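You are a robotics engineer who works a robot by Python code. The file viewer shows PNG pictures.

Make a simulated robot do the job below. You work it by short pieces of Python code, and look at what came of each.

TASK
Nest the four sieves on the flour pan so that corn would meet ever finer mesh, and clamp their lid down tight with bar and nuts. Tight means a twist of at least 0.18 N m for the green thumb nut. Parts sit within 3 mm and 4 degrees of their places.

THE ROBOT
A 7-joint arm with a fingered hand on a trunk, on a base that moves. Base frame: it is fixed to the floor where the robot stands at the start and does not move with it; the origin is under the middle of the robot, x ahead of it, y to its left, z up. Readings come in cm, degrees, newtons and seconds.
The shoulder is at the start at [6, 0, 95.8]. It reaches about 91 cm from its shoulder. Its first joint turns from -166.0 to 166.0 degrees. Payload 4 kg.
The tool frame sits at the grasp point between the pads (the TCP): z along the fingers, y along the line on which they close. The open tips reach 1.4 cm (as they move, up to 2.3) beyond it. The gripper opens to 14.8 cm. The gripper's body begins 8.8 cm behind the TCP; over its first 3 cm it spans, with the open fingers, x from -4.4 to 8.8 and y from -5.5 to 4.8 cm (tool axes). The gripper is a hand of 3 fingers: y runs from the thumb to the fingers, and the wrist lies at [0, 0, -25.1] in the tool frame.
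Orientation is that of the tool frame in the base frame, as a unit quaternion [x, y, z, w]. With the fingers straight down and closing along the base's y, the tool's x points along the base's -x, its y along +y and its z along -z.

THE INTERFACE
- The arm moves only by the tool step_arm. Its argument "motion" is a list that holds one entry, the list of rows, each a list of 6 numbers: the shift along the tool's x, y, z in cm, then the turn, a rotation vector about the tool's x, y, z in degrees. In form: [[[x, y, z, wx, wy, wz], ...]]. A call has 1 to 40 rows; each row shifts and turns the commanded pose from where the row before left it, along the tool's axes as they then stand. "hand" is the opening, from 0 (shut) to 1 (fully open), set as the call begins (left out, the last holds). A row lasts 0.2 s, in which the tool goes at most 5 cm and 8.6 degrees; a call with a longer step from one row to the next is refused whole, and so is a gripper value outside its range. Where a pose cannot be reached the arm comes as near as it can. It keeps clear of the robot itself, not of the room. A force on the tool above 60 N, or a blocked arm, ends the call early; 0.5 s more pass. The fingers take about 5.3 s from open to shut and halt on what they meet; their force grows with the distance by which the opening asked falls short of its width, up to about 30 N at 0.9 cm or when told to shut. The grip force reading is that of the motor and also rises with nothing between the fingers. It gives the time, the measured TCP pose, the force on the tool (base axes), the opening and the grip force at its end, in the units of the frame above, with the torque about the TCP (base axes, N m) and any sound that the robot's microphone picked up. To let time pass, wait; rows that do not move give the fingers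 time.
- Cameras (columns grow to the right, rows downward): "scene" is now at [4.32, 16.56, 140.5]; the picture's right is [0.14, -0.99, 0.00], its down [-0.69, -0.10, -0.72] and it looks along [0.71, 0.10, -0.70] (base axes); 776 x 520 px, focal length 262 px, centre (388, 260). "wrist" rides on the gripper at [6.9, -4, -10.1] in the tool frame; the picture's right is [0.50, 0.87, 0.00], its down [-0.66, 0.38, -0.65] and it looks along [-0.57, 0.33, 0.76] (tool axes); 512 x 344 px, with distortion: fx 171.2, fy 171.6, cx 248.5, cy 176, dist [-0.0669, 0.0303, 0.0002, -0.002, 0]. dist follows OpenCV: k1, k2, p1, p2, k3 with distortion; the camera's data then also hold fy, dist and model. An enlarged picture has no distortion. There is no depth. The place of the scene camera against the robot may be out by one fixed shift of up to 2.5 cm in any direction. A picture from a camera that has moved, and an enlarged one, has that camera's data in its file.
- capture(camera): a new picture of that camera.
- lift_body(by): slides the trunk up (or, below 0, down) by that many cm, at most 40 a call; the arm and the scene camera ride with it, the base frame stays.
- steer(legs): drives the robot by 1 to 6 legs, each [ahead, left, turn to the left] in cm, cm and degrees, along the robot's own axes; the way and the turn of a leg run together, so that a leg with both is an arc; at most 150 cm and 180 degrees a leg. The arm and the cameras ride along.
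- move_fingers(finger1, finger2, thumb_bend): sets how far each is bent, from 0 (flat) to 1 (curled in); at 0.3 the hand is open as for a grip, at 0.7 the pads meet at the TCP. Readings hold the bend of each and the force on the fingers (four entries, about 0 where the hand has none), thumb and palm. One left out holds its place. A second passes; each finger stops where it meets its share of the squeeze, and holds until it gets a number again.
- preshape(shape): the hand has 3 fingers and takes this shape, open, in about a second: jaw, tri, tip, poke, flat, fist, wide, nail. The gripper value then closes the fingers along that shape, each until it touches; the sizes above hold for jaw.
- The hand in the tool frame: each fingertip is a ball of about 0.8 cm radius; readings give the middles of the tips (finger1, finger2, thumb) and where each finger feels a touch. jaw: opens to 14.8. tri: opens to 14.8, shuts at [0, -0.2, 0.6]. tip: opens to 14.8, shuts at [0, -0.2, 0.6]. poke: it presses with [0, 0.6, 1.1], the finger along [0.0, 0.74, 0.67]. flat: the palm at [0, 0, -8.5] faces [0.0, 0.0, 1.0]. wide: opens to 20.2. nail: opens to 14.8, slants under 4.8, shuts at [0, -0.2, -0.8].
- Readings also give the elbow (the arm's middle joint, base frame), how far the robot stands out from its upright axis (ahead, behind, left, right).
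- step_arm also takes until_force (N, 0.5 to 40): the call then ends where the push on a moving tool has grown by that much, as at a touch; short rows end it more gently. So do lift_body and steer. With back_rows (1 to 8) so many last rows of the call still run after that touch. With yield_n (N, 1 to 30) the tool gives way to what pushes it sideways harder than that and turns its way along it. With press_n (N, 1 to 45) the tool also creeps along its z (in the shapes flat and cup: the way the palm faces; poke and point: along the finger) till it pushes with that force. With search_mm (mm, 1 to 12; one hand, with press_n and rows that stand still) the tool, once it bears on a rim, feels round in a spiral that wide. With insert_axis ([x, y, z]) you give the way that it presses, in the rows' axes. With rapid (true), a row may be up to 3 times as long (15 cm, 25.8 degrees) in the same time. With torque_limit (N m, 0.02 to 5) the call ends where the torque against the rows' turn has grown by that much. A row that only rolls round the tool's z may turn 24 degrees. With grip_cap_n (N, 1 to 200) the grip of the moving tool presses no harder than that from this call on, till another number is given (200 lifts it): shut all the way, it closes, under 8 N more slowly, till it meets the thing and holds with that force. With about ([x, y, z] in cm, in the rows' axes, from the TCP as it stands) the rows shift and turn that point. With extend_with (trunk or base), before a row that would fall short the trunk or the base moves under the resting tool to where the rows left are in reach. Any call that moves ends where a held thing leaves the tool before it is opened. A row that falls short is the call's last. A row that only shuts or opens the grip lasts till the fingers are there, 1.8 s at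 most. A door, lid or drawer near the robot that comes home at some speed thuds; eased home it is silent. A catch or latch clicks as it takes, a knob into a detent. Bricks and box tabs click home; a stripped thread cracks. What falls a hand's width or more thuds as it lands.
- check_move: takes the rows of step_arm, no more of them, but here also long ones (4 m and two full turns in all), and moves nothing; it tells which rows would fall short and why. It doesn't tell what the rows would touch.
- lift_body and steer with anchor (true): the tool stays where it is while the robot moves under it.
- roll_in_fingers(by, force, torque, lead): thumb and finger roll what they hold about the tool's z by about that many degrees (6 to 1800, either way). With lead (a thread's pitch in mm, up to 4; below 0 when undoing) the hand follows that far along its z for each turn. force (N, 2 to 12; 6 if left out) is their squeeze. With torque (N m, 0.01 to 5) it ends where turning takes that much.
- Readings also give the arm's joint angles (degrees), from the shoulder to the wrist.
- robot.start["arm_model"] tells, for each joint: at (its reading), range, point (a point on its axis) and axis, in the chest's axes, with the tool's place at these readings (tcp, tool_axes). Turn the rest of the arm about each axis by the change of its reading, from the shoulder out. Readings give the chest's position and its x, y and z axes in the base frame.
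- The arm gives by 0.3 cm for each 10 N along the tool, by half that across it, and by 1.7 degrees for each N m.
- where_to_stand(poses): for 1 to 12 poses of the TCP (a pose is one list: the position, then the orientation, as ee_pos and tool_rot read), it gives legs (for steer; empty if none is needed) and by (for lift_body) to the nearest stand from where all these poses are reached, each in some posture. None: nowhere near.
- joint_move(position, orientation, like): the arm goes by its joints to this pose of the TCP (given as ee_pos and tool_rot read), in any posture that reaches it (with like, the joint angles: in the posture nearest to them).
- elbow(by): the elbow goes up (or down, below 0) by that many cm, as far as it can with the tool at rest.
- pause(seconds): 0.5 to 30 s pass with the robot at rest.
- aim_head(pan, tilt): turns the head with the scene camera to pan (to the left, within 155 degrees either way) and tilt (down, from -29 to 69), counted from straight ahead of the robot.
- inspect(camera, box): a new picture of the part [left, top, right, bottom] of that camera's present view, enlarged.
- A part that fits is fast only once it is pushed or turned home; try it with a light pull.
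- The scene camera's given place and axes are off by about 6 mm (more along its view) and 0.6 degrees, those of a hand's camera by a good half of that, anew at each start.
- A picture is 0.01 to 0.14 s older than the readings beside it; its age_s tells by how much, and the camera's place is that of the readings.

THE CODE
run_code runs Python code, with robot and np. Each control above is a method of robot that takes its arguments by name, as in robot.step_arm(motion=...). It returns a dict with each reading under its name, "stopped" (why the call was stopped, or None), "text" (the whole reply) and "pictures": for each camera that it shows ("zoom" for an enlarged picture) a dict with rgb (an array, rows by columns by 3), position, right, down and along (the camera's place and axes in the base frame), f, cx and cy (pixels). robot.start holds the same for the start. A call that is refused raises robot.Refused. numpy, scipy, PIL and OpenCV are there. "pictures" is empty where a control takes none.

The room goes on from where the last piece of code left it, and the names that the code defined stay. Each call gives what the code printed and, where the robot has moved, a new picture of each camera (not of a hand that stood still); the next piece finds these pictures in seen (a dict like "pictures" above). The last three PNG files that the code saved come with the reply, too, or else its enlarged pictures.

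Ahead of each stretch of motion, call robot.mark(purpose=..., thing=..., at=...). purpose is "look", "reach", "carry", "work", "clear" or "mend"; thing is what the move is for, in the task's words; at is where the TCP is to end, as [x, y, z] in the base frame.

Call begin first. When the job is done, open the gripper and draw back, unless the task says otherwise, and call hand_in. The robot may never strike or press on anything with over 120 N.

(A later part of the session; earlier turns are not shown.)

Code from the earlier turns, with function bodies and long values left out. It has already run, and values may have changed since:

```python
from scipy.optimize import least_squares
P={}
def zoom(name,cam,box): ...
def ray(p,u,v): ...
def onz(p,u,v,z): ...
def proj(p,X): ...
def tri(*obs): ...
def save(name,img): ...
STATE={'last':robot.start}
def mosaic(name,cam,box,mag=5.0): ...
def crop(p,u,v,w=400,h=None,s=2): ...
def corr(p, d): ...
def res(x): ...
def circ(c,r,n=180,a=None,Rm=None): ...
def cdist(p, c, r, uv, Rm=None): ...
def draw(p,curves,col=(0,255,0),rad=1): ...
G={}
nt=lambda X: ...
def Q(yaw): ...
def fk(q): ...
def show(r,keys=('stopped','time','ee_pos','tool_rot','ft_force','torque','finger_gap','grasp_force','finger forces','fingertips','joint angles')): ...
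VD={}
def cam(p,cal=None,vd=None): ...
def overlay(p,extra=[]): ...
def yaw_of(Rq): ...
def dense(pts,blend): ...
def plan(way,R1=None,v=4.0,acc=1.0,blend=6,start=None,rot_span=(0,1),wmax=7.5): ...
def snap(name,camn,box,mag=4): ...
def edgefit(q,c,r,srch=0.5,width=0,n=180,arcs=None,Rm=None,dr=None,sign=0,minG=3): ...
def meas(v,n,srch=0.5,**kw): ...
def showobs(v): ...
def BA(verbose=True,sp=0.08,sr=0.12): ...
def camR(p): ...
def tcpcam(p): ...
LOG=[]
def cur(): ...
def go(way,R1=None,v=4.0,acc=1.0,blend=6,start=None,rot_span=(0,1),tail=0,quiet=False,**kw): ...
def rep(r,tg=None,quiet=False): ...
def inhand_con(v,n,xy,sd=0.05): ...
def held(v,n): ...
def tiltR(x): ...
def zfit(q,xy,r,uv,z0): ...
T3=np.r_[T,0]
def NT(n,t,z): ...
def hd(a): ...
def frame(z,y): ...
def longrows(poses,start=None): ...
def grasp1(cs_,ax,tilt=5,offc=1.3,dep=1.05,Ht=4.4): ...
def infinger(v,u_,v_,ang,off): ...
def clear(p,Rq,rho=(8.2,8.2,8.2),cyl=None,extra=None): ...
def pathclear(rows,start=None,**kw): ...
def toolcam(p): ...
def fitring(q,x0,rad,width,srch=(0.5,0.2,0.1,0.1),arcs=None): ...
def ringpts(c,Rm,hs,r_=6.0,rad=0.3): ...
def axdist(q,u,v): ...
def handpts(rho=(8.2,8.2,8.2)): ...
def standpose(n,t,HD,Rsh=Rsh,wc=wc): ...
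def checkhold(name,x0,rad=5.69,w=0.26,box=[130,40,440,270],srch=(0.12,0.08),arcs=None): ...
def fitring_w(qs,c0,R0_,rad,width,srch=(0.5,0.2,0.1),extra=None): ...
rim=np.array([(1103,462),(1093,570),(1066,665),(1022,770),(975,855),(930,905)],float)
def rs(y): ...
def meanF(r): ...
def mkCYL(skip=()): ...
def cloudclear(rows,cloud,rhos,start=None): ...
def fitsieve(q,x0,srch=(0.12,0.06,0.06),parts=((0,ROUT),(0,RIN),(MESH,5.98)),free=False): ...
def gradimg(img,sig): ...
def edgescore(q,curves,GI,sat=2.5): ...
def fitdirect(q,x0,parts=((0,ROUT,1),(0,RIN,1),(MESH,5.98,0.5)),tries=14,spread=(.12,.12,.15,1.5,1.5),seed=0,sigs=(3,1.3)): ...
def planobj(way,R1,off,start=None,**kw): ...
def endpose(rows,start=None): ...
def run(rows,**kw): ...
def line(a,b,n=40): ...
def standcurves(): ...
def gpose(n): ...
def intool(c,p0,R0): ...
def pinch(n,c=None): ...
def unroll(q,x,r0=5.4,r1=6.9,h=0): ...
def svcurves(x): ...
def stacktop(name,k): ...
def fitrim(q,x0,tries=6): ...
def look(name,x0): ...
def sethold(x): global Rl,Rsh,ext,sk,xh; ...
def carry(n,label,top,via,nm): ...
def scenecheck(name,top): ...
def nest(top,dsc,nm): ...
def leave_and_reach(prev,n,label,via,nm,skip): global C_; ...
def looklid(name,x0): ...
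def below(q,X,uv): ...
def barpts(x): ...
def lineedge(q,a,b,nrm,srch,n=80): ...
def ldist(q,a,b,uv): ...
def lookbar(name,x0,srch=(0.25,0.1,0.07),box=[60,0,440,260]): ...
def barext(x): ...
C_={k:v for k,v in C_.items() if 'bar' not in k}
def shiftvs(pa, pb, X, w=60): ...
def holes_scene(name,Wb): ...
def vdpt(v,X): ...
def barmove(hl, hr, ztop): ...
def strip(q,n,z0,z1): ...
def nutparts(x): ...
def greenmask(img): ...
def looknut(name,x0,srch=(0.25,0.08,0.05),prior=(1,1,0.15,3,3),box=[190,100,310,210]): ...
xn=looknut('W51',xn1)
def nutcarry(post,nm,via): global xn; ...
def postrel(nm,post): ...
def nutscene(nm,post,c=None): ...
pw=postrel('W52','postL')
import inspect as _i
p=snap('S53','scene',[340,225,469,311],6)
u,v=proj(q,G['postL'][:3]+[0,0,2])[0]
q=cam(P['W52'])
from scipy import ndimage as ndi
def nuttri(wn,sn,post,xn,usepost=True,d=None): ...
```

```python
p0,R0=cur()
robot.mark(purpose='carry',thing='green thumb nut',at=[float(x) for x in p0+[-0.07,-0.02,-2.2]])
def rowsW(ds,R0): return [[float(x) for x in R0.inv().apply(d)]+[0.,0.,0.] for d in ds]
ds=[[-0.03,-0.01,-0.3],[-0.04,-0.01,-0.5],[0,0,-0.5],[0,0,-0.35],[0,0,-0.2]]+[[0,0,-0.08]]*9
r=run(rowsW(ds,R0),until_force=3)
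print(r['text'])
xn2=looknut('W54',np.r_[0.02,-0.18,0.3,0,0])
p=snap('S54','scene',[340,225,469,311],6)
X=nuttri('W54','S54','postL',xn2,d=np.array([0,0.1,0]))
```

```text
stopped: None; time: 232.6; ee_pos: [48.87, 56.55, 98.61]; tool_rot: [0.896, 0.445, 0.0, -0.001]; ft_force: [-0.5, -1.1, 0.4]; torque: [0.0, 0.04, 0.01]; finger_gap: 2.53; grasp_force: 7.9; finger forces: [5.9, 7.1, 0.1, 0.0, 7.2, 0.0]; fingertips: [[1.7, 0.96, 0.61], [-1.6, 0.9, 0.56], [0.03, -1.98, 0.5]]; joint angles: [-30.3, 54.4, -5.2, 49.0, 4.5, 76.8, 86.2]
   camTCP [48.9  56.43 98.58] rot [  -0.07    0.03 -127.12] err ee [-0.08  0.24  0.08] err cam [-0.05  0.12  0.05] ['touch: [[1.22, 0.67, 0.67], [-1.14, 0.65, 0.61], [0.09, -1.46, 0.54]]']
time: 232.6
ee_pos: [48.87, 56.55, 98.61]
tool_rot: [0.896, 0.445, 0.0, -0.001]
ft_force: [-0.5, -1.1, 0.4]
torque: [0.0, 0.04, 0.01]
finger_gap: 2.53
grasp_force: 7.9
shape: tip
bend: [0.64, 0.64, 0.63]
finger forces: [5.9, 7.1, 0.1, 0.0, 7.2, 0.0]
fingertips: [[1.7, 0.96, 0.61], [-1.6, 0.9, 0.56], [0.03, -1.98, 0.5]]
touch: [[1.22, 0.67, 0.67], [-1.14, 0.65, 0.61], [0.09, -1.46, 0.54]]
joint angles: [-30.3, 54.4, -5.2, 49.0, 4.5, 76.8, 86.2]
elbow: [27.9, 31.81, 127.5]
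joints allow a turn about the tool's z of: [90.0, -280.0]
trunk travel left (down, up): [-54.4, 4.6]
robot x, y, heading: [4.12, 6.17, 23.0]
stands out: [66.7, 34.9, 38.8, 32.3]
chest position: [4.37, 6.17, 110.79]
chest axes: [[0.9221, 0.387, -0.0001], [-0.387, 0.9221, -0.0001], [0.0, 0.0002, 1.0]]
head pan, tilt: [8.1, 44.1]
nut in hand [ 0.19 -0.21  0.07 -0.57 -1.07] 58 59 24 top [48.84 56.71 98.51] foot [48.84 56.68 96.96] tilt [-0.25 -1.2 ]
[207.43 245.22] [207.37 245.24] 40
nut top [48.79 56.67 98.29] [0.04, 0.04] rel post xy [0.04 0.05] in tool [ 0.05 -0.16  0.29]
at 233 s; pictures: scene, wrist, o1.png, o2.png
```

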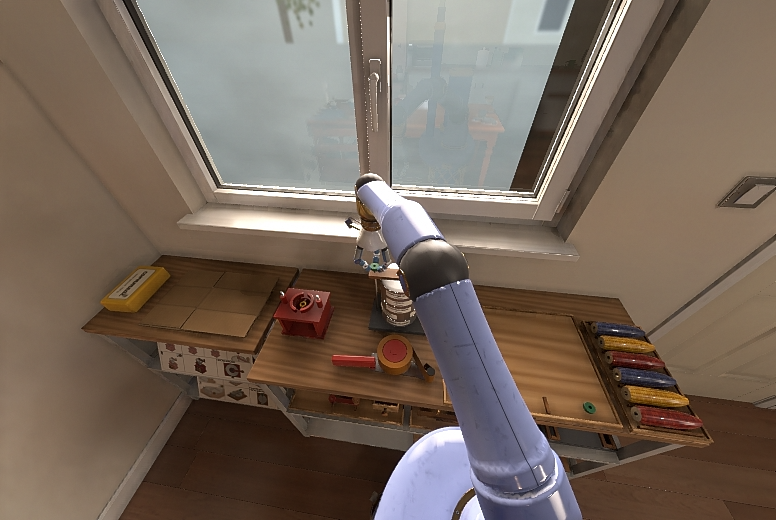

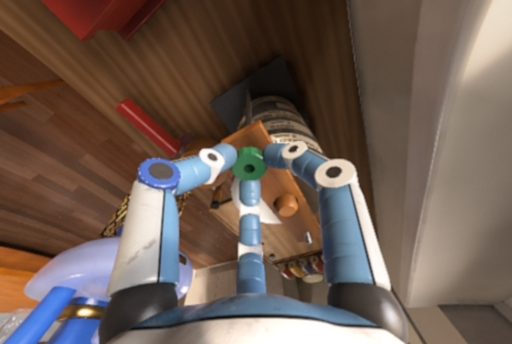

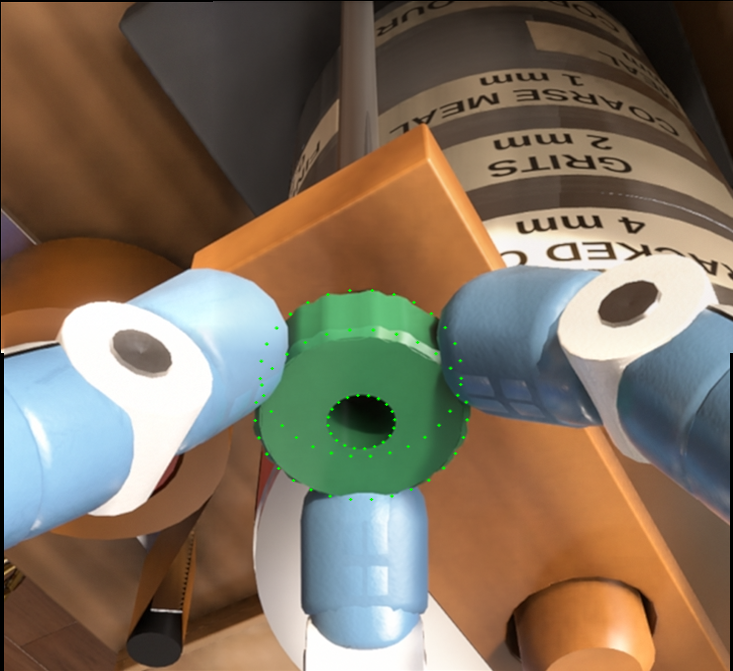

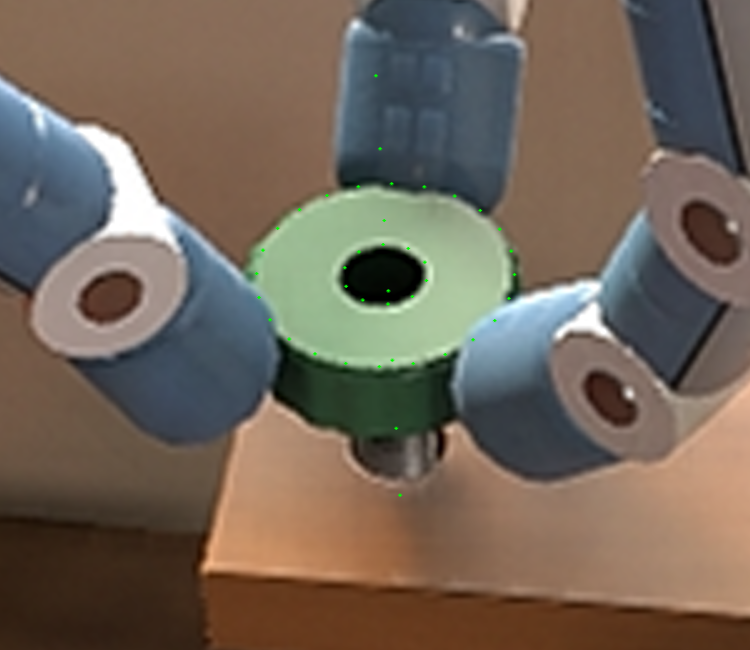

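```python
p0,R0=cur()
r=run(rowsW([[0,0,-0.06]]*10,R0),until_force=3)
xn2=looknut('W55',np.r_[0.05,-0.16,0.3,0,0],prior=(1,1,0.02,3,3))
p=snap('S55','scene',[340,225,469,311],6)
X=nuttri('W55','S55','postL',xn2,d=np.array([0,0.1,0]))
```

```text
stopped: stopped in row 10: the force on the tool changed by as much as was asked; the commanded pose now lies on the row's line, as far along as the tool got; time: 235.4; ee_pos: [48.61, 56.42, 98.14]; tool_rot: [0.895, 0.446, 0.0, -0.002]; ft_force: [-0.1, -0.9, 1.4]; torque: [-0.02, 0.03, 0.01]; finger_gap: 2.53; grasp_force: 8.1; finger forces: [7.0, 7.4, 0.1, 0.0, 7.6, 0.1]; fingertips: [[1.76, 0.99, 0.68], [-1.64, 0.96, 0.56], [0.03, -1.98, 0.5]]; joint angles: [-30.4, 54.3, -5.3, 49.8, 4.5, 76.0, 86.1]
   camTCP [48.84 56.29 98.03] rot [   0.      0.09 -127.16] err ee [-0.29 -0.01  0.16] err cam [-0.06 -0.14  0.05] ['touch: [[1.23, 0.67, 0.56], [-1.15, 0.6, 0.61], [0.06, -1.45, 0.57]]']
nut in hand [ 0.17 -0.17  0.05 -0.99 -0.78] 55 61 26 top [48.8  56.54 97.98] foot [48.81 56.5  96.43] tilt [ 0.28 -1.15]
[208.59 252.82] [208.67 252.8 ] 40
nut top [48.75 56.57 97.84] [0.06, 0.06] rel post xy [-0.   -0.04] in tool [ 0.09 -0.18  0.19]
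at 235 s; pictures: scene, wrist, o1.png, o2.png
```

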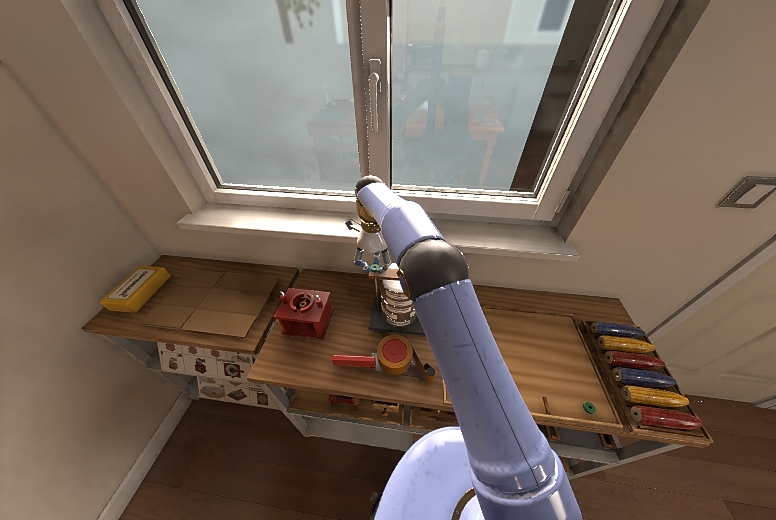

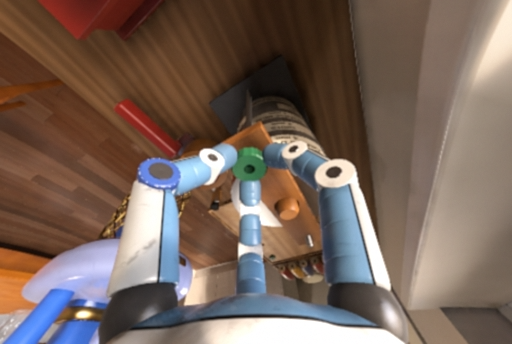

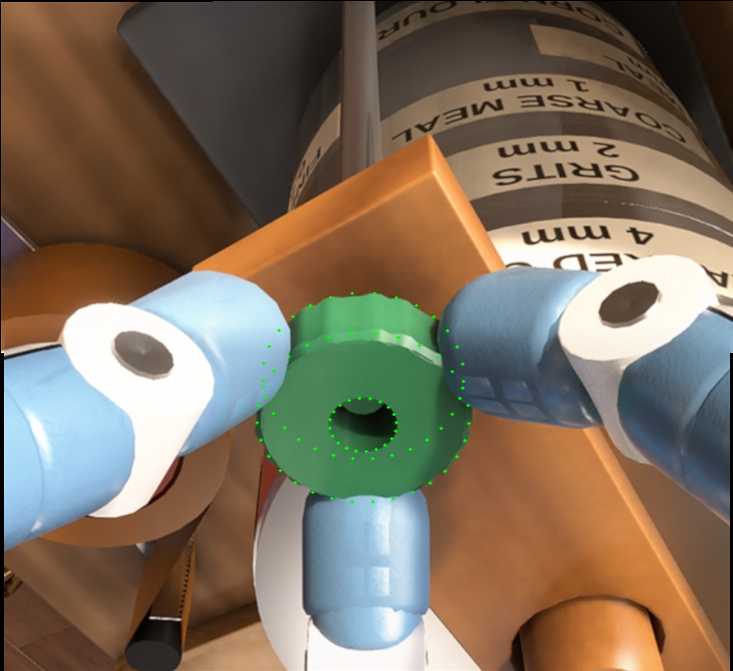

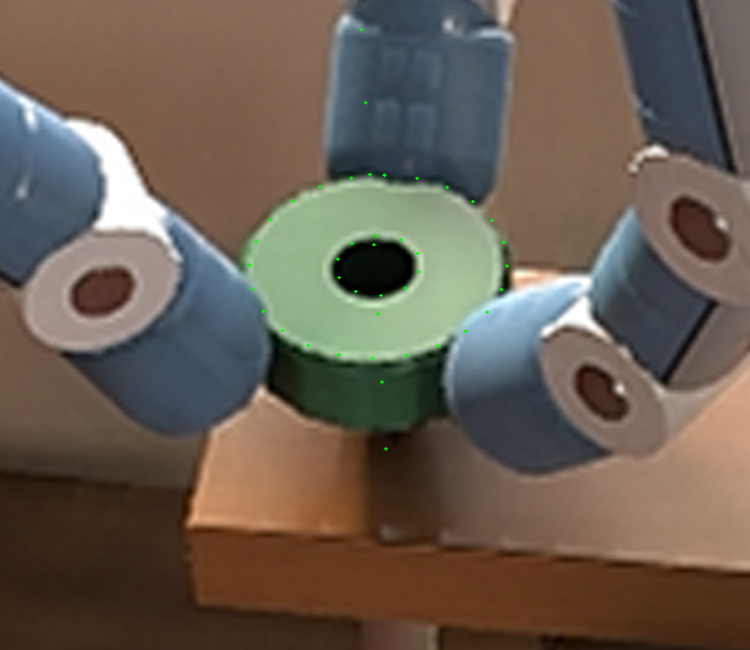

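```python
def nutz(nm,post,z0,show=True):
    p=snap(nm,'scene',[340,225,469,311],6) if nm not in P else P[nm]; qs=cam(p,vd=VD['S1']); c=np.r_[G[post][:2],z0]
    u,v=proj(qs,c)[0]; out=None
    a=edgefit(qs,c,0.425,0.2,0,dr=0.02,n=40,sign=1)
    if len(a):
        o=least_squares(lambda y:cdist(qs,np.r_[G[post][:2]+y[1]*T3[:2],y[0]],0.425,a),[z0,0],loss='cauchy'); print(nm,'nut top z (on axis), t',np.round(o.x,3).tolist(),len(a)); c[2]=o.x[0]; out=o.x[0]
    if show:
        u,v=proj(qs,(G['postL'][:3]*2+G['postR'][:3])/3 if post=='postL' else G[post][:3])[0]
        save('o2',draw(crop(qs,u,v,260,170,4),[circ(c,0.425,10)]))
    return out
nutz('S55','postL',97.84,False)
p0,R0=cur()
robot.mark(purpose='work',thing='green thumb nut',at=[float(x) for x in p0-[0,0,0.35]])
r=robot.roll_in_fingers(by=360,lead=1.25,torque=0.06); rep(r); print(r['text'][:600])
nutz('S56','postL',97.75)
p=snap('W56','wrist',[190,100,310,210],6); save('o1',p['rgb'])
```

```text
S55 nut top z (on axis), t [97.775, 0.016] 40
stopped: None; time: 257.6; ee_pos: [48.73, 56.55, 97.98]; tool_rot: [0.896, 0.445, -0.006, -0.001]; ft_force: [0.0, -0.1, 0.5]; torque: [-0.01, 0.04, -0.01]; finger_gap: 3.52; grasp_force: 0.0; finger forces: [0.0, 0.1, 0.0, 0.0, 0.1, 0.0]; fingertips: [[2.18, 1.26, 0.57], [-2.18, 1.31, 0.62], [-0.07, -2.41, 0.58]]; joint angles: [-31.1, 55.2, -7.2, 48.6, 6.3, 77.0, 85.5]
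   camTCP [48.82 56.46 97.91] rot [  -0.77    0.   -127.17] ['mean force: [0.02, -0.41, -0.78]', 'fingers rolled: 360.0', 'strokes: 3']
time: 257.6
ee_pos: [48.73, 56.55, 97.98]
tool_rot: [0.896, 0.445, -0.006, -0.001]
ft_force: [0.0, -0.1, 0.5]
mean force: [0.02, -0.41, -0.78]
torque: [-0.01, 0.04, -0.01]
finger_gap: 3.52
grasp_force: 0.0
shape: tip
bend: [0.61, 0.6, 0.6]
finger forces: [0.0, 0.1, 0.0, 0.0, 0.1, 0.0]
fingertips: [[2.18, 1.26, 0.57], [-2.18, 1.31, 0.62], [-0.07, -2.41, 0.58]]
joint angles: [-31.1, 55.2, -7.2, 48.6, 6.3, 77.0, 85.5]
elbow: [27.96, 32.03, 127.25]
trunk travel left (down, up): [-54.4, 4.6]
robot x, y, heading: [4.12, 6.17, 23.0]
stands out: [66.9, 34.9, 38.9, 32.3]
chest position: [4.37, 6.18, 11
S56 nut top z (on axis), t [97.653, 0.017] 40
at 258 s; pictures: scene, wrist, o2.png, o1.png
```

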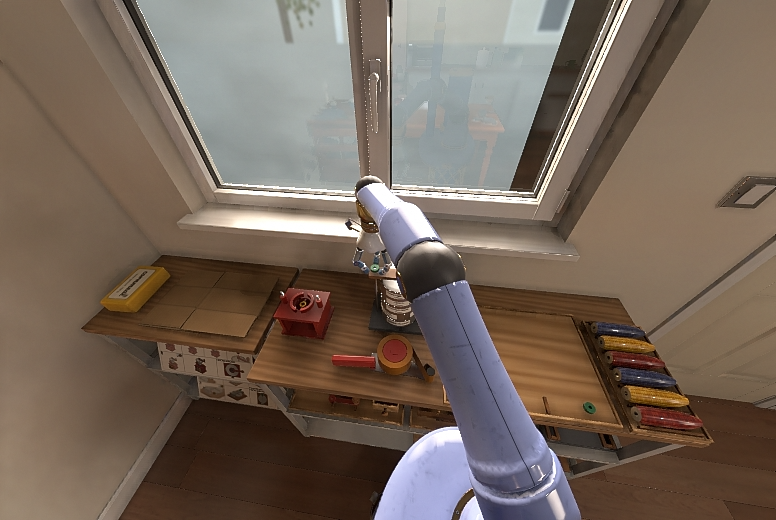

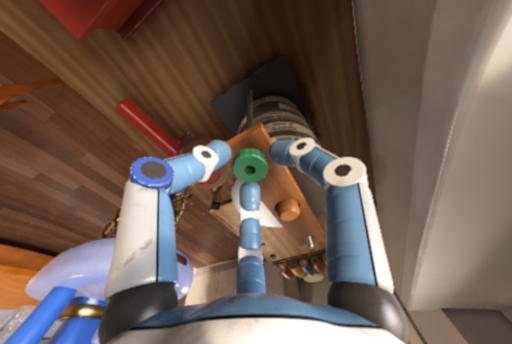

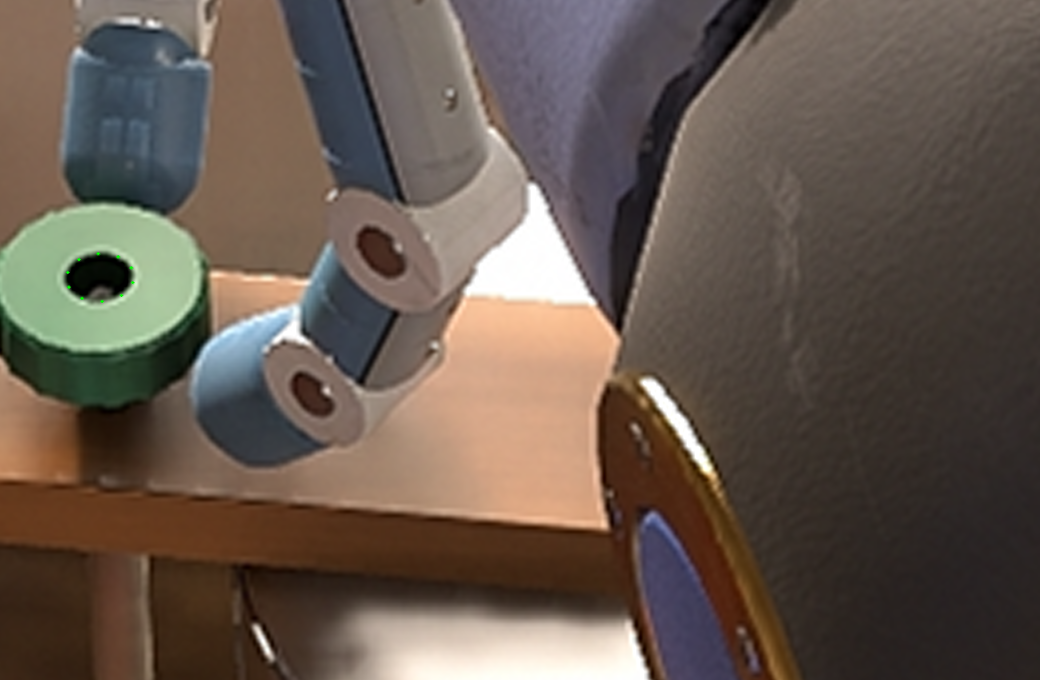

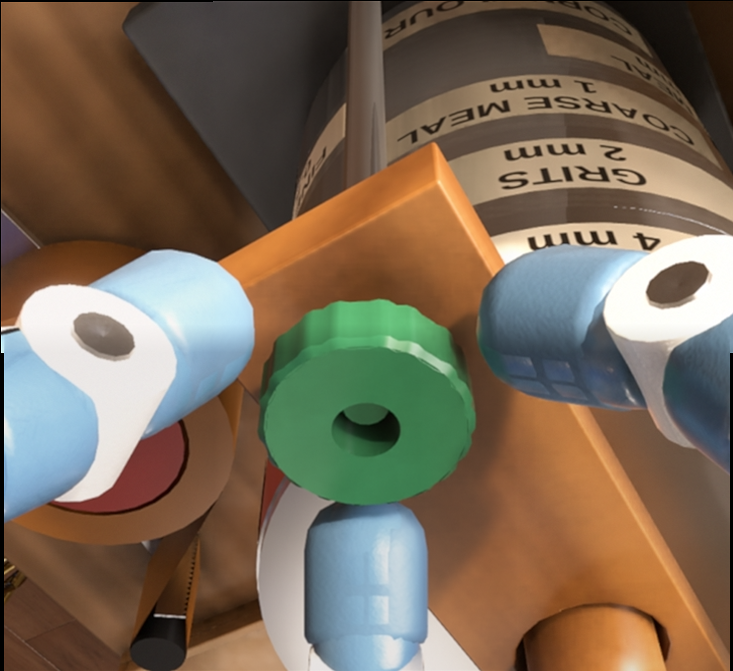

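```python
r=robot.roll_in_fingers(by=600,lead=1.25,torque=0.06); rep(r)
nutz('S57','postL',97.5,False)
def pair(a,b,X,w=200,h=150,s=3,nm='o2'):
    ims=[]
    for n_ in (a,b):
        qs=cam(P[n_],vd=VD['S1']); u,v=proj(qs,X)[0]; ims.append(crop(qs,u,v,w,h,s)['rgb'])
    d=np.clip(128+2*(ims[1].astype(int)-ims[0]),0,255).astype(np.uint8); save(nm,np.hstack(ims+[d]))
pair('S56','S57',G['postL'][:3]-[0,0,0.5],150,150,3)
p=snap('W57','wrist',[190,100,340,260],6); save('o1',p['rgb'])
```

```text
stopped: None; time: 289.8; ee_pos: [48.68, 56.54, 97.58]; tool_rot: [0.998, -0.064, -0.007, 0.001]; ft_force: [0.6, -0.5, -0.2]; torque: [0.0, -0.02, -0.04]; finger_gap: 3.45; grasp_force: 0.1; finger forces: [0.1, 0.1, 0.1, 0.0, 0.0, 0.1]; fingertips: [[2.14, 1.32, 0.56], [-2.18, 1.31, 0.62], [0.01, -2.62, 0.63]]; joint angles: [-35.8, 56.1, -18.9, 49.2, 16.5, 77.2, 141.2]
   camTCP [48.58 56.56 97.57] rot [  1.01   0.22 172.7 ] ['mean force: [-0.05, 0.01, 0.37]', 'fingers rolled: 600.0', 'strokes: 4']
S57 nut top z (on axis), t [97.432, 0.023] 28
at 290 s; pictures: scene, wrist, o2.png, o1.png
```

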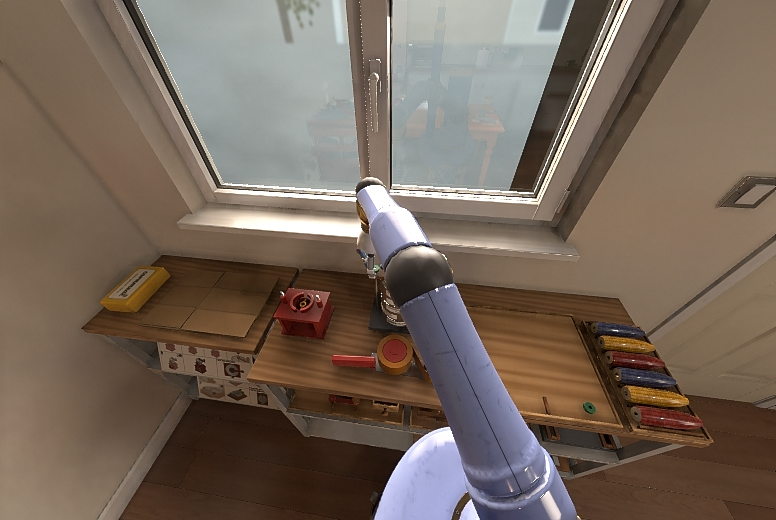

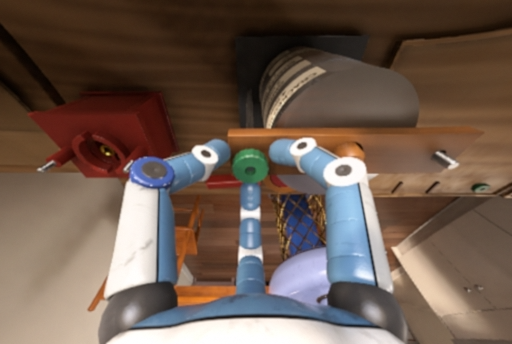

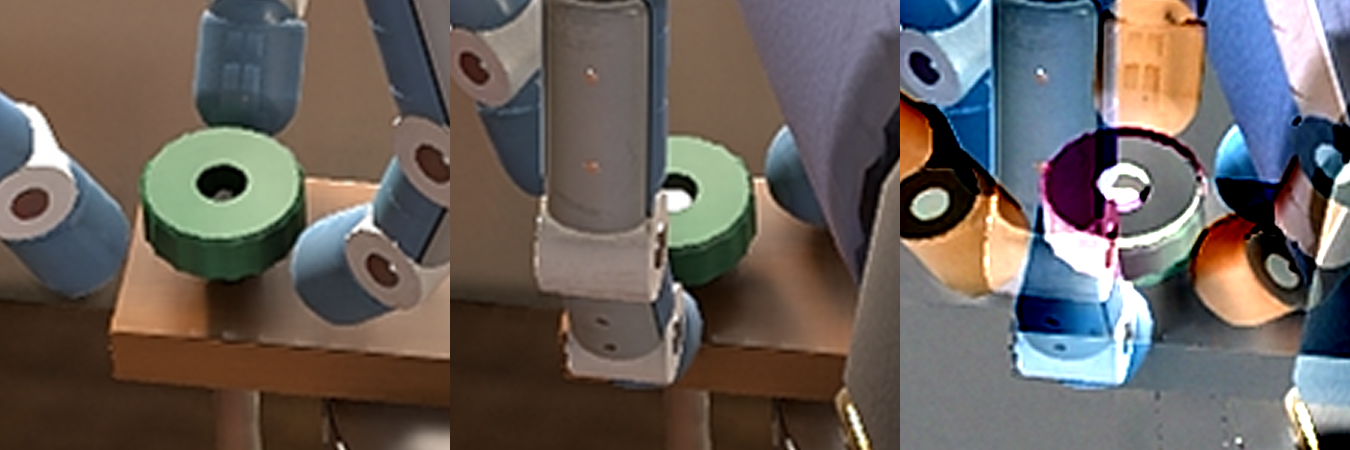

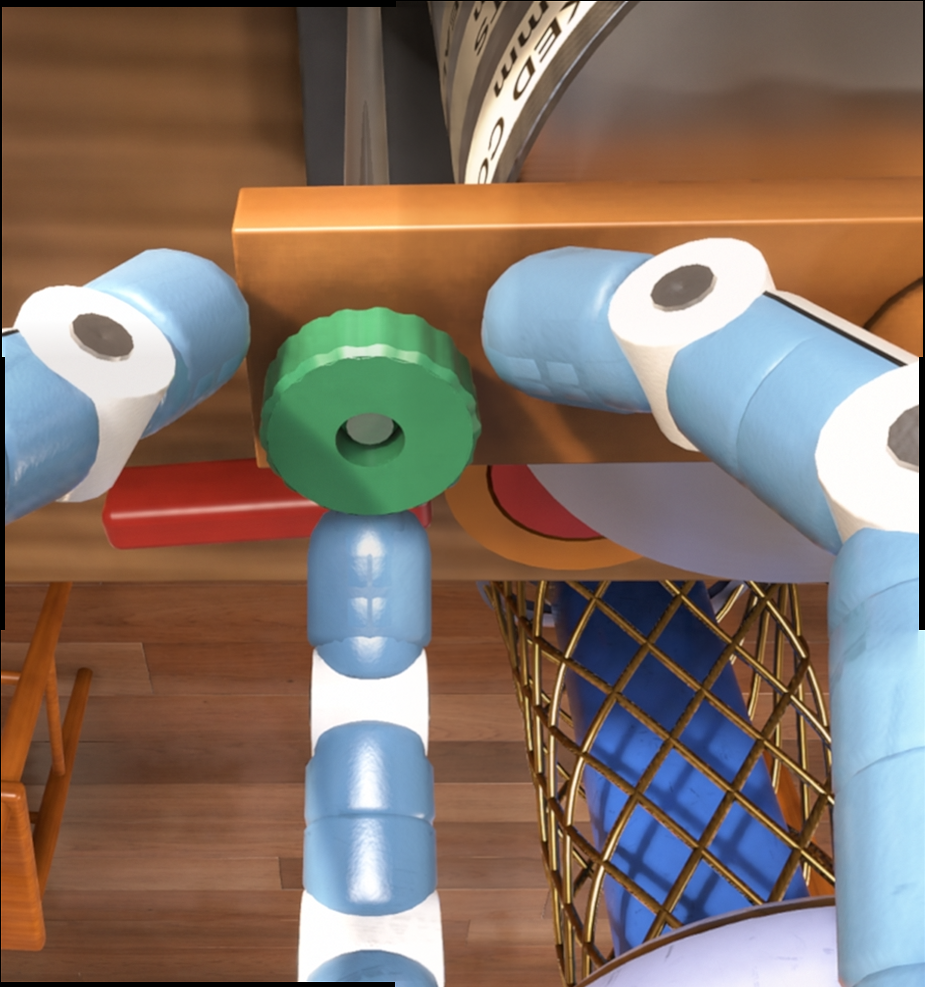

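```python
for L in LOG[-9:]:
    print(L[0]['time'],L[0]['ee_pos'],L[0]['joint angles'] if 'joint angles' in L[0] else None,np.round(L[2],2),np.round(yaw_of(L[3]),1),L[0]['finger_gap'])
print({k:np.round(v,2) for k,v in G.items() if 'nut' in k})
print(C_)
print([k for k in P if k[1:3] in('48','49','50','51')])
print(STATE['last']['text'])
p=snap('S58','scene',[530,365,659,451],6); q=cam(p,vd=VD['S1']); c=np.array([50.77,-10.29,76.29]); u,v=proj(q,c)[0]
save('o2',draw(crop(q,u,v,200,150,4),[circ(c,0.425,10),circ(c,1.3,24)]))
```

```text
215.2 [51.4, 47.87, 100.99] [-17.8, 42.9, 5.0, 66.3, -3.2, 71.4, 27.2] [ 51.49  47.64 100.89] [ -0.4   0.4 -71.9] 14.41
219.9 [52.86, 9.11, 79.22] [16.9, 44.8, -6.0, 111.2, 10.2, 24.2, 29.0] [52.92  9.2  79.05] [   0.2   -0.1 -126.7] 4.27
221.6 [52.94, 9.25, 76.66] [16.9, 48.6, -5.6, 109.9, 10.7, 22.0, 29.2] [52.94  9.2  76.57] [  -0.3   -0.3 -127.1] 4.27
222.9 [52.94, 9.25, 76.68] [16.9, 48.6, -5.6, 109.9, 10.8, 22.0, 29.2] [52.93  9.2  76.59] [  -0.2   -0.3 -127.1] 2.49
229.6 [48.86, 56.47, 101.16] [-30.1, 53.7, -5.3, 45.8, 4.5, 80.7, 86.2] [ 49.02  56.33 101.1 ] [  -0.     0.1 -127.2] 2.52
232.6 [48.87, 56.55, 98.61] [-30.3, 54.4, -5.2, 49.0, 4.5, 76.8, 86.2] [48.9  56.43 98.58] [  -0.1    0.  -127.1] 2.53
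235.4 [48.61, 56.42, 98.14] [-30.4, 54.3, -5.3, 49.8, 4.5, 76.0, 86.1] [48.84 56.29 98.03] [   0.     0.1 -127.2] 2.53
257.6 [48.73, 56.55, 97.98] [-31.1, 55.2, -7.2, 48.6, 6.3, 77.0, 85.5] [48.82 56.46 97.91] [  -0.8    0.  -127.2] 3.52
289.8 [48.68, 56.54, 97.58] [-35.8, 56.1, -18.9, 49.2, 16.5, 77.2, 141.2] [48.58 56.56 97.57] [  1.    0.2 172.7] 3.45
{'nutA': array([52.82,  9.23, 76.29,  0.42]), 'nutB': array([ 50.77, -10.28,  76.29,   0.43])}
{'nutA': (array([52.83,  9.22]), 1.4, 76.3), 'nutB': (array([ 50.77, -10.29]), 1.4, 76.3), 'postR': (array([55.28, 41.93]), 0.42, 97.15), 'postL': (array([48.77, 56.59]), 0.42, 97.15), 'tape': (array([36.87, 42.58]), 5.5, 79.6), 'nose': (array([36.45, 30.41]), 2, 79.6), 'cob0': (array([ 56.64, -25.92]), 6, 79.6), 'cob1': (array([ 61.24, -23.97]), 6, 79.6), 'cob2': (array([ 65.84, -22.01]), 6, 79.6), 'cob3': (array([ 70.45, -20.06]), 6, 79.6), 'cob4': (array([ 75.05, -18.11]), 6, 79.6), 'cob5': (array([ 79.65, -16.15]), 6, 79.6), 'stack': (array([52.05, 49.31]), 6.3, 94.5), 'knob': (array([52.05, 49.31]), 1.2, 97.1)}
['W48', 'W49', 'S49', 'W50', 'W51']
time: 289.8
ee_pos: [48.68, 56.54, 97.58]
tool_rot: [0.998, -0.064, -0.007, 0.001]
ft_force: [0.6, -0.5, -0.2]
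mean force: [-0.05, 0.01, 0.37]
torque: [0.0, -0.02, -0.04]
finger_gap: 3.45
grasp_force: 0.1
shape: tip
bend: [0.61, 0.61, 0.61]
finger forces: [0.1, 0.1, 0.1, 0.0, 0.0, 0.1]
fingertips: [[2.14, 1.32, 0.56], [-2.18, 1.31, 0.62], [0.01, -2.62, 0.63]]
joint angles: [-35.8, 56.1, -18.9, 49.2, 16.5, 77.2, 141.2]
elbow: [26.51, 33.5, 126.87]
trunk travel left (down, up): [-54.4, 4.6]
robot x, y, heading: [4.12, 6.17, 23.0]
stands out: [71.4, 34.9, 35.6, 32.3]
chest position: [4.37, 6.18, 110.79]
chest axes: [[0.9221, 0.387, -0.0001], [-0.387, 0.9221, -0.0002], [0.0, 0.0002, 1.0]]
head pan, tilt: [8.1, 44.1]
fingers rolled: 600.0
strokes: 4
at 290 s; pictures: o2.png
```

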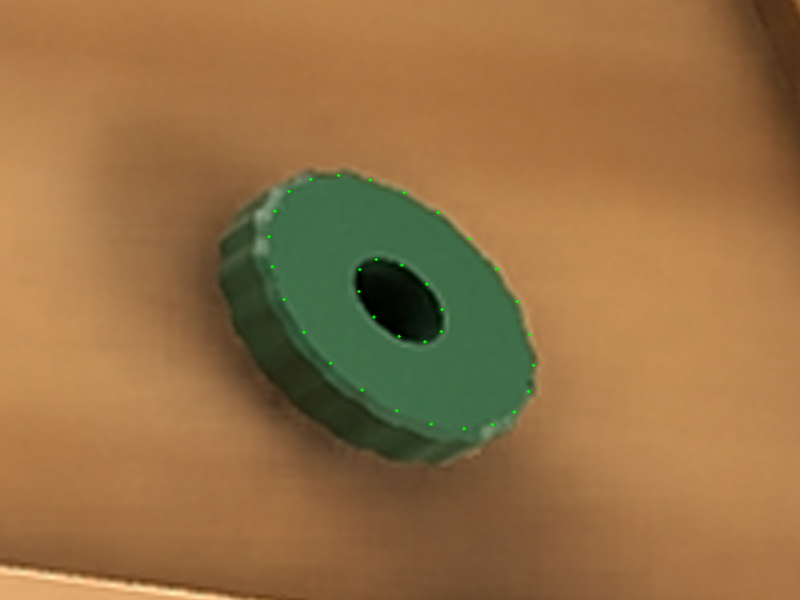

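```python
YN=-135
p0,R0=cur(); nb=G['nutB'][:3]; tg=nb+[0,0,0.3]-Q(YN).apply([0.02,-0.18,0]); hv=tg+[0,0,2.5]
robot.mark(purpose='reach',thing='green thumb nut',at=[float(x) for x in tg])
rows=plan([p0+[0,0,6.5],NT(56,14,102),hv+[0,0,6],hv],Q(YN),v=4.2,acc=0.7,blend=6,rot_span=(0.06,0.9))
pc=pathclear(rows[3:],start=endpose(rows[:3]),rho=(3,)*3,cyl={k:C_[k] for k in C_ if k not in('nutA','nutB')}); print(len(rows),{k:round(v,1) for k,v in pc.items()})
print([np.round(endpose(rows[:i])[0]-p0,2).tolist() for i in range(1,6)])
print(robot.check_move(motion=[rows])['text'])
```

```text
25 {'postR': 6.2, 'postL': 3.4, 'tape': 20.4, 'nose': 18.4, 'cob0': 6.3, 'cob1': 7.8, 'cob2': 9.7, 'cob3': 11.6, 'cob4': 14.5, 'cob5': 18.1, 'stack': 5.8, 'knob': 4.4}
[[0.0, 0.0, 0.48], [-0.0, -0.01, 1.64], [-0.04, -0.34, 3.44], [-0.22, -1.9, 5.34], [-0.57, -4.98, 5.99]]
every row is in reach
fingertips at the last pose, as now bent (base frame): [[53.3, -9.8, 78.4], [50.1, -12.9, 78.4], [49.0, -8.6, 78.4]]
at 290 s; pictures: scene, wrist
```

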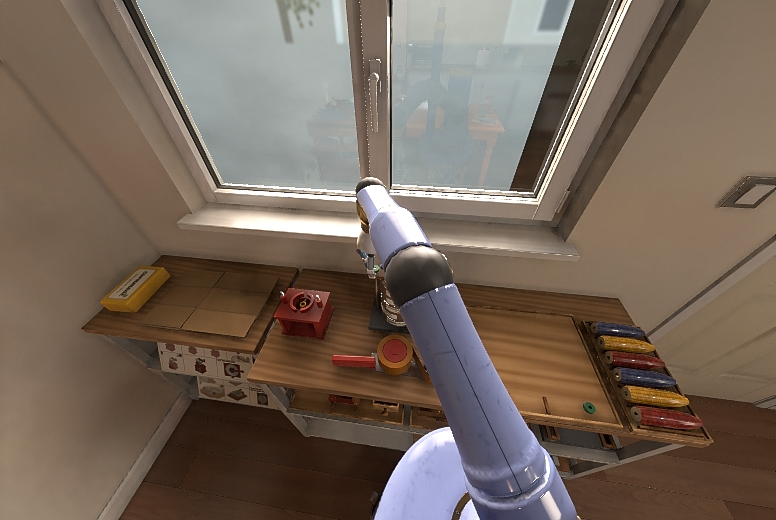

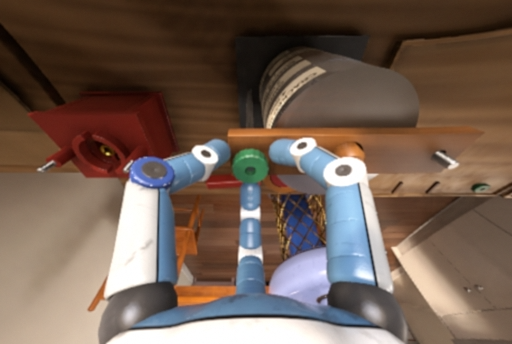

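```python
r=run(rows,hand=0.29); assert not r['stopped']
p0,R0=cur(); xb=looknut('W59',intool(nb,p0,R0),prior=(1,1,0.03,0.5,0.5))
p=snap('S59','scene',[340,225,469,311],6); qs=cam(p,vd=VD['S1']); u,v=proj(qs,[52,49.3,95])[0]; save('o2',crop(qs,u,v,420,280,2.5)['rgb']); nutz('S59','postL',97.43,False)
```

```text
stopped: None; time: 295.2; ee_pos: [50.92, -10.42, 78.99]; tool_rot: [0.925, 0.381, 0.0, 0.002]; ft_force: [0.3, -0.9, 0.0]; torque: [-0.01, 0.01, 0.03]; finger_gap: 4.24; grasp_force: 0.0; finger forces: [0.1, 0.0, 0.0, 0.0, 0.0, 0.1]; fingertips: [[2.63, 1.48, 0.59], [-2.61, 1.5, 0.61], [-0.06, -3.0, 0.62]]; joint angles: [38.5, 47.5, -11.5, 106.0, 18.0, 28.0, 5.7]
   camTCP [ 50.82 -10.47  78.94] rot [   0.01   -0.28 -135.14] err ee [ 0.03  0.   -0.1 ] err cam [-0.06 -0.05 -0.14] []
nut in hand [ 0.18 -0.36  2.62  0.27 -1.7 ] 60 53 28 top [ 50.71 -10.1   76.32] foot [ 50.67 -10.13  74.77] tilt [-1.31 -1.21]
S59 nut top z (on axis), t [97.429, 0.021] 29
at 295 s; pictures: scene, wrist, o1.png, o2.png
```

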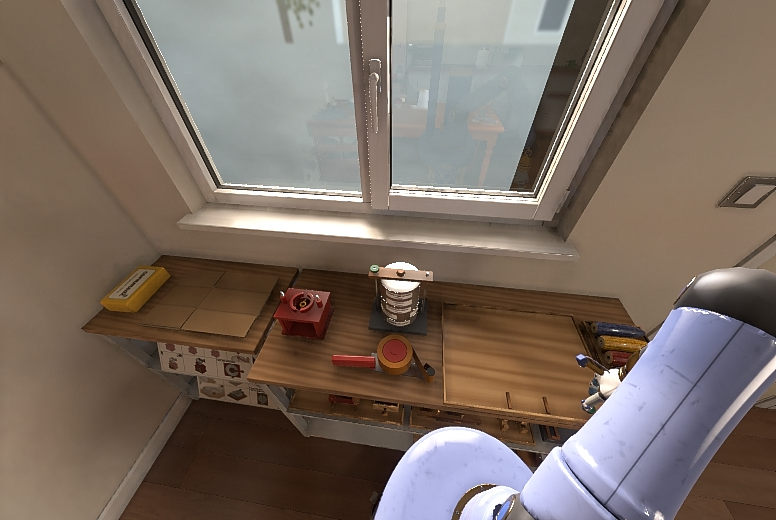

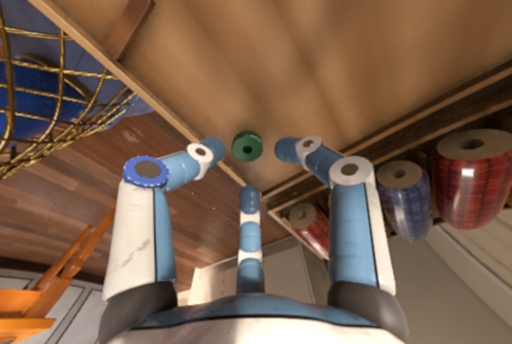

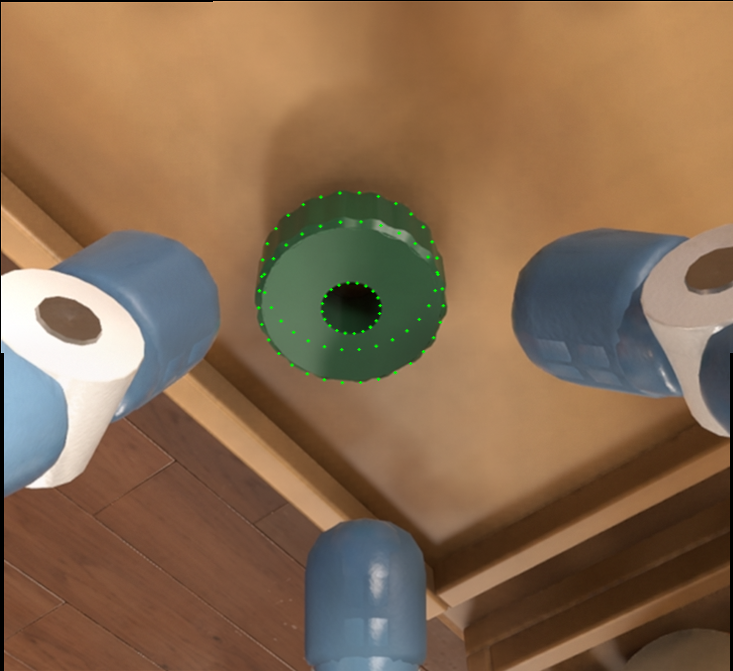

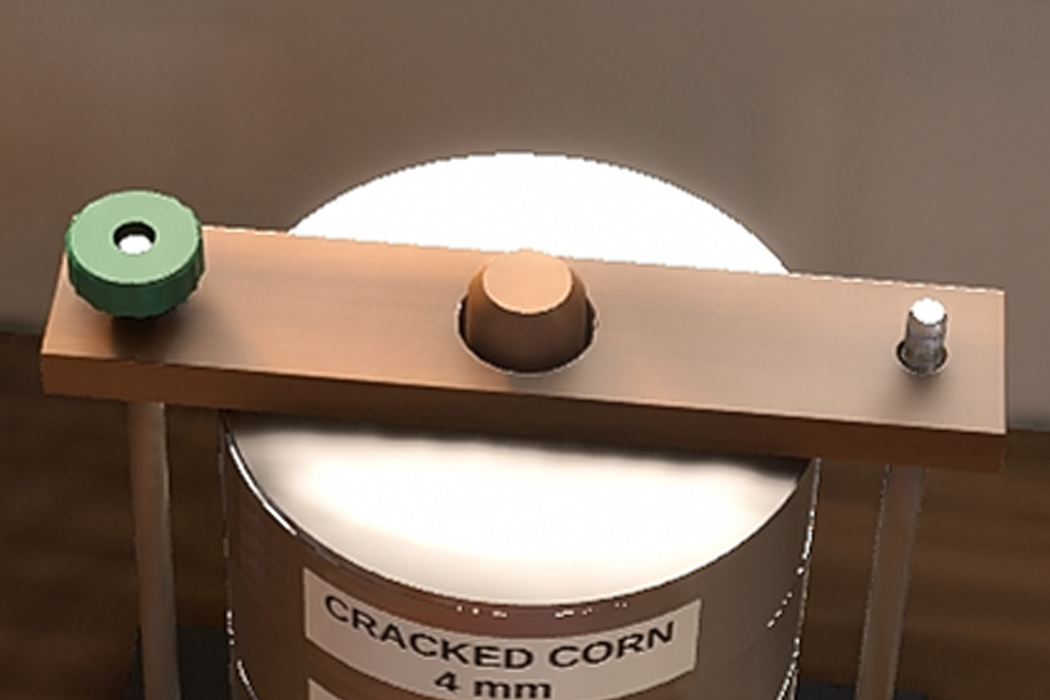

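```python
q=cam(P['W59']); print([nt(onz(q,*uv,75.5)[:2]) for uv in[(60,240),(280,465),(440,570),(700,440)]])
p0,R0=cur(); print([nt((p0+R0.apply(f))[:2]) for f in STATE['last']['fingertips']])
rim=nt(onz(q,280,465,75.5)[:2])[0]; assert min(nt((p0+R0.apply(f))[:2])[0] for f in STATE['last']['fingertips'])-rim>1.5
r=go([p0+R0.apply([0.1,-0.15,0])-[0,0,2.38]],None,v=0.8,acc=0.3); assert not r['stopped']
r=robot.step_arm(motion=[[[0.]*6]*3],hand=0,grip_cap_n=8); rep(r)
xn=looknut('W60',np.r_[0.05,-0.17,0.3,0,0],prior=(1,1,0.02,3,3))
```

```text
[array([ 39.81, -25.99]), array([ 39.48, -31.24]), array([ 40.13, -35.12]), array([ 45.44, -35.25])]
[array([ 45.68, -29.9 ]), array([ 40.83, -31.87]), array([ 41.52, -26.74])]
Traceback (most recent call last):
  File "code100", line 3, in <module>
    rim=nt(onz(q,280,465,75.5)[:2])[0]; assert min(nt((p0+R0.apply(f))[:2])[0] for f in STATE['last']['fingertips'])-rim>1.5
                                               ^^^^^^^^^^^^^^^^^^^^^^^^^^^^^^^^^^^^^^^^^^^^^^^^^^^^^^^^^^^^^^^^^^^^^^^^^^^^^
AssertionError
at 295 s; pictures: none, as the robot has not moved
```

```python
r=go([p0+R0.apply([0.1,-0.15,0])-[0,0,2.38]],None,v=0.7,acc=0.25,hand=0.25); assert not r['stopped']
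r=robot.step_arm(motion=[[[0.]*6]*3],hand=0,grip_cap_n=8); rep(r)
xn=looknut('W60',np.r_[0.05,-0.17,0.3,0,0],prior=(1,1,0.02,3,3))
```

```text
stopped: None; time: 296.6; ee_pos: [50.78, -10.38, 76.68]; tool_rot: [0.925, 0.381, 0.0, 0.002]; ft_force: [1.2, 0.6, -0.1]; torque: [0.02, 0.01, -0.01]; finger_gap: 3.59; grasp_force: 0.0; finger forces: [0.0, 0.0, 0.1, 0.0, 0.0, 0.0]; fingertips: [[2.33, 1.37, 0.6], [-2.37, 1.25, 0.58], [0.0, -2.59, 0.61]]; joint angles: [39.1, 50.7, -10.4, 105.3, 18.7, 25.5, 5.2]
   camTCP [ 50.84 -10.41  76.66] rot [   0.03   -0.3  -135.22] err ee [-0.01 -0.09  0.12] err cam [ 0.05 -0.11  0.1 ] []
stopped: None; time: 298.2; ee_pos: [50.77, -10.37, 76.68]; tool_rot: [0.925, 0.381, 0.0, 0.002]; ft_force: [0.2, 0.0, 0.0]; torque: [0.02, 0.01, 0.01]; finger_gap: 2.41; grasp_force: 5.5; finger forces: [5.2, 4.7, 0.0, 0.0, 5.1, 0.0]; fingertips: [[1.63, 1.06, 0.64], [-1.73, 0.97, 0.58], [0.02, -1.95, 0.58]]; joint angles: [39.2, 50.7, -10.4, 105.3, 18.7, 25.4, 5.2]
   camTCP [ 50.83 -10.4   76.67] rot [   0.05   -0.3  -135.21] ['mean force: [0.1, -0.19, 0.1]', 'touch: [[1.12, 0.75, 0.66], [-1.28, 0.62, 0.46], [0.06, -1.46, 0.71]]']
nut in hand [ 0.02 -0.05  0.17  0.09 -1.96] 60 61 19 top [ 50.81 -10.35  76.51] foot [ 50.78 -10.39  74.96] tilt [-1.33 -1.52]
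at 298 s; pictures: scene, wrist, o1.png
```

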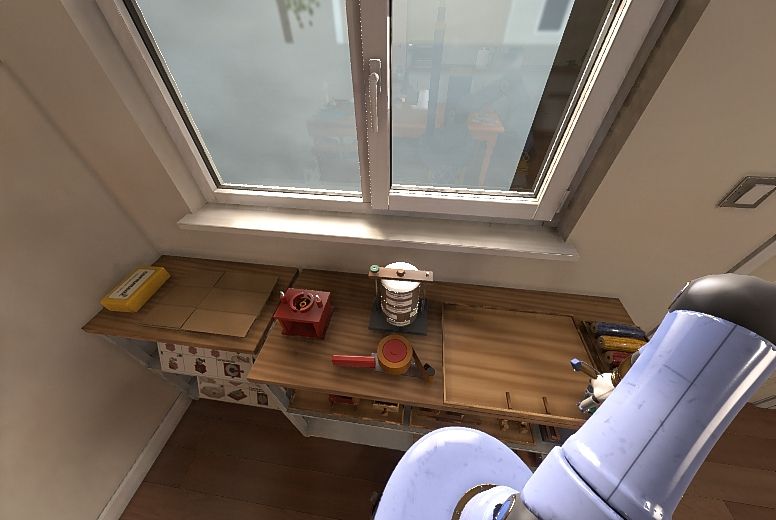

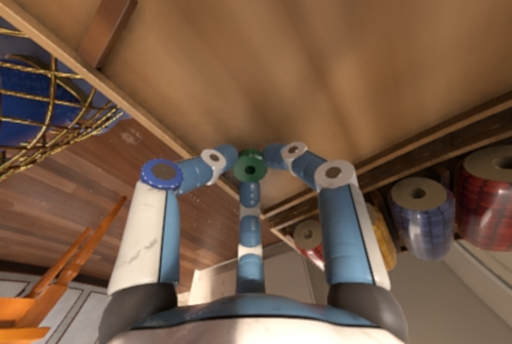

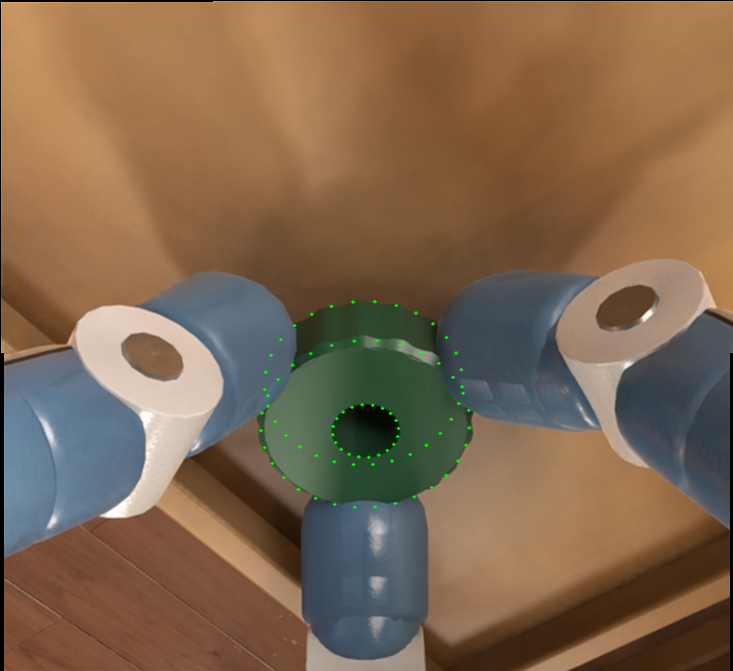

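```python
def setdepth(nm,x,z):
    q=toolcam(P[nm]); o=q['position']; d=x[:3]-o; return np.r_[o+d*(z-o[2])/d[2],x[3:]]
xn=setdepth('W60',xn,0.36); print(xn)
nutcarry('postR','W61',[NT(54,-2,101)])
p=snap('S61','scene',[340,225,469,311],6)
pw=postrel('W61','postR'); p0,R0=tcpcam(P['W61'])
for z in(0.2,0.3,0.4): print(z,p0+R0.apply(setdepth('W61',xn,z)[:3])-pw)
qs=cam(p,vd=VD['S1']); u,v=proj(qs,G['postR'][:3]+[0,0,2])[0]; save('o2',draw(crop(qs,u,v,170,150,5),[line(G['postR'][:3]+[0,0,5],G['postR'][:3]-[0,0,2],8)]))
```

```text
[-0.11  0.03  0.36  0.09 -1.96]
32 {'postL': 12.4, 'postR': 2.5, 'stack': 4.9, 'knob': 4.9}
stopped: None; time: 305.0; ee_pos: [55.21, 41.98, 101.12]; tool_rot: [0.924, 0.381, -0.001, -0.002]; ft_force: [-0.1, 0.9, -0.3]; torque: [0.02, -0.01, 0.01]; finger_gap: 2.39; grasp_force: 5.6; finger forces: [5.1, 5.4, 0.1, 0.1, 6.1, 0.0]; fingertips: [[1.63, 1.06, 0.64], [-1.72, 0.99, 0.62], [-0.03, -1.9, 0.52]]; joint angles: [-19.8, 41.0, -10.7, 69.5, 7.6, 70.2, 77.1]
   camTCP [ 55.16  41.91 101.24] rot [  -0.09    0.17 -135.18] err ee [-0.12 -0.06  0.15] err cam [-0.16 -0.14  0.27] ['touch: [[1.08, 0.73, 0.62], [-1.34, 0.7, 0.5], [0.12, -1.36, 0.59]]']
nut in hand [ 0.09 -0.08  0.1   0.31 -0.48] 55 58 20 top [ 55.17  42.03 101.14] foot [55.15 42.03 99.59] tilt [-0.68 -0.01]
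post by wrist [55.06 41.9 ] diff [-0.21 -0.04] 27
0.2 [0.09 0.05 3.92]
0.3 [ 0.07 -0.03  3.82]
0.4 [ 0.05 -0.11  3.72]
at 305 s; pictures: scene, wrist, o1.png, o2.png
```

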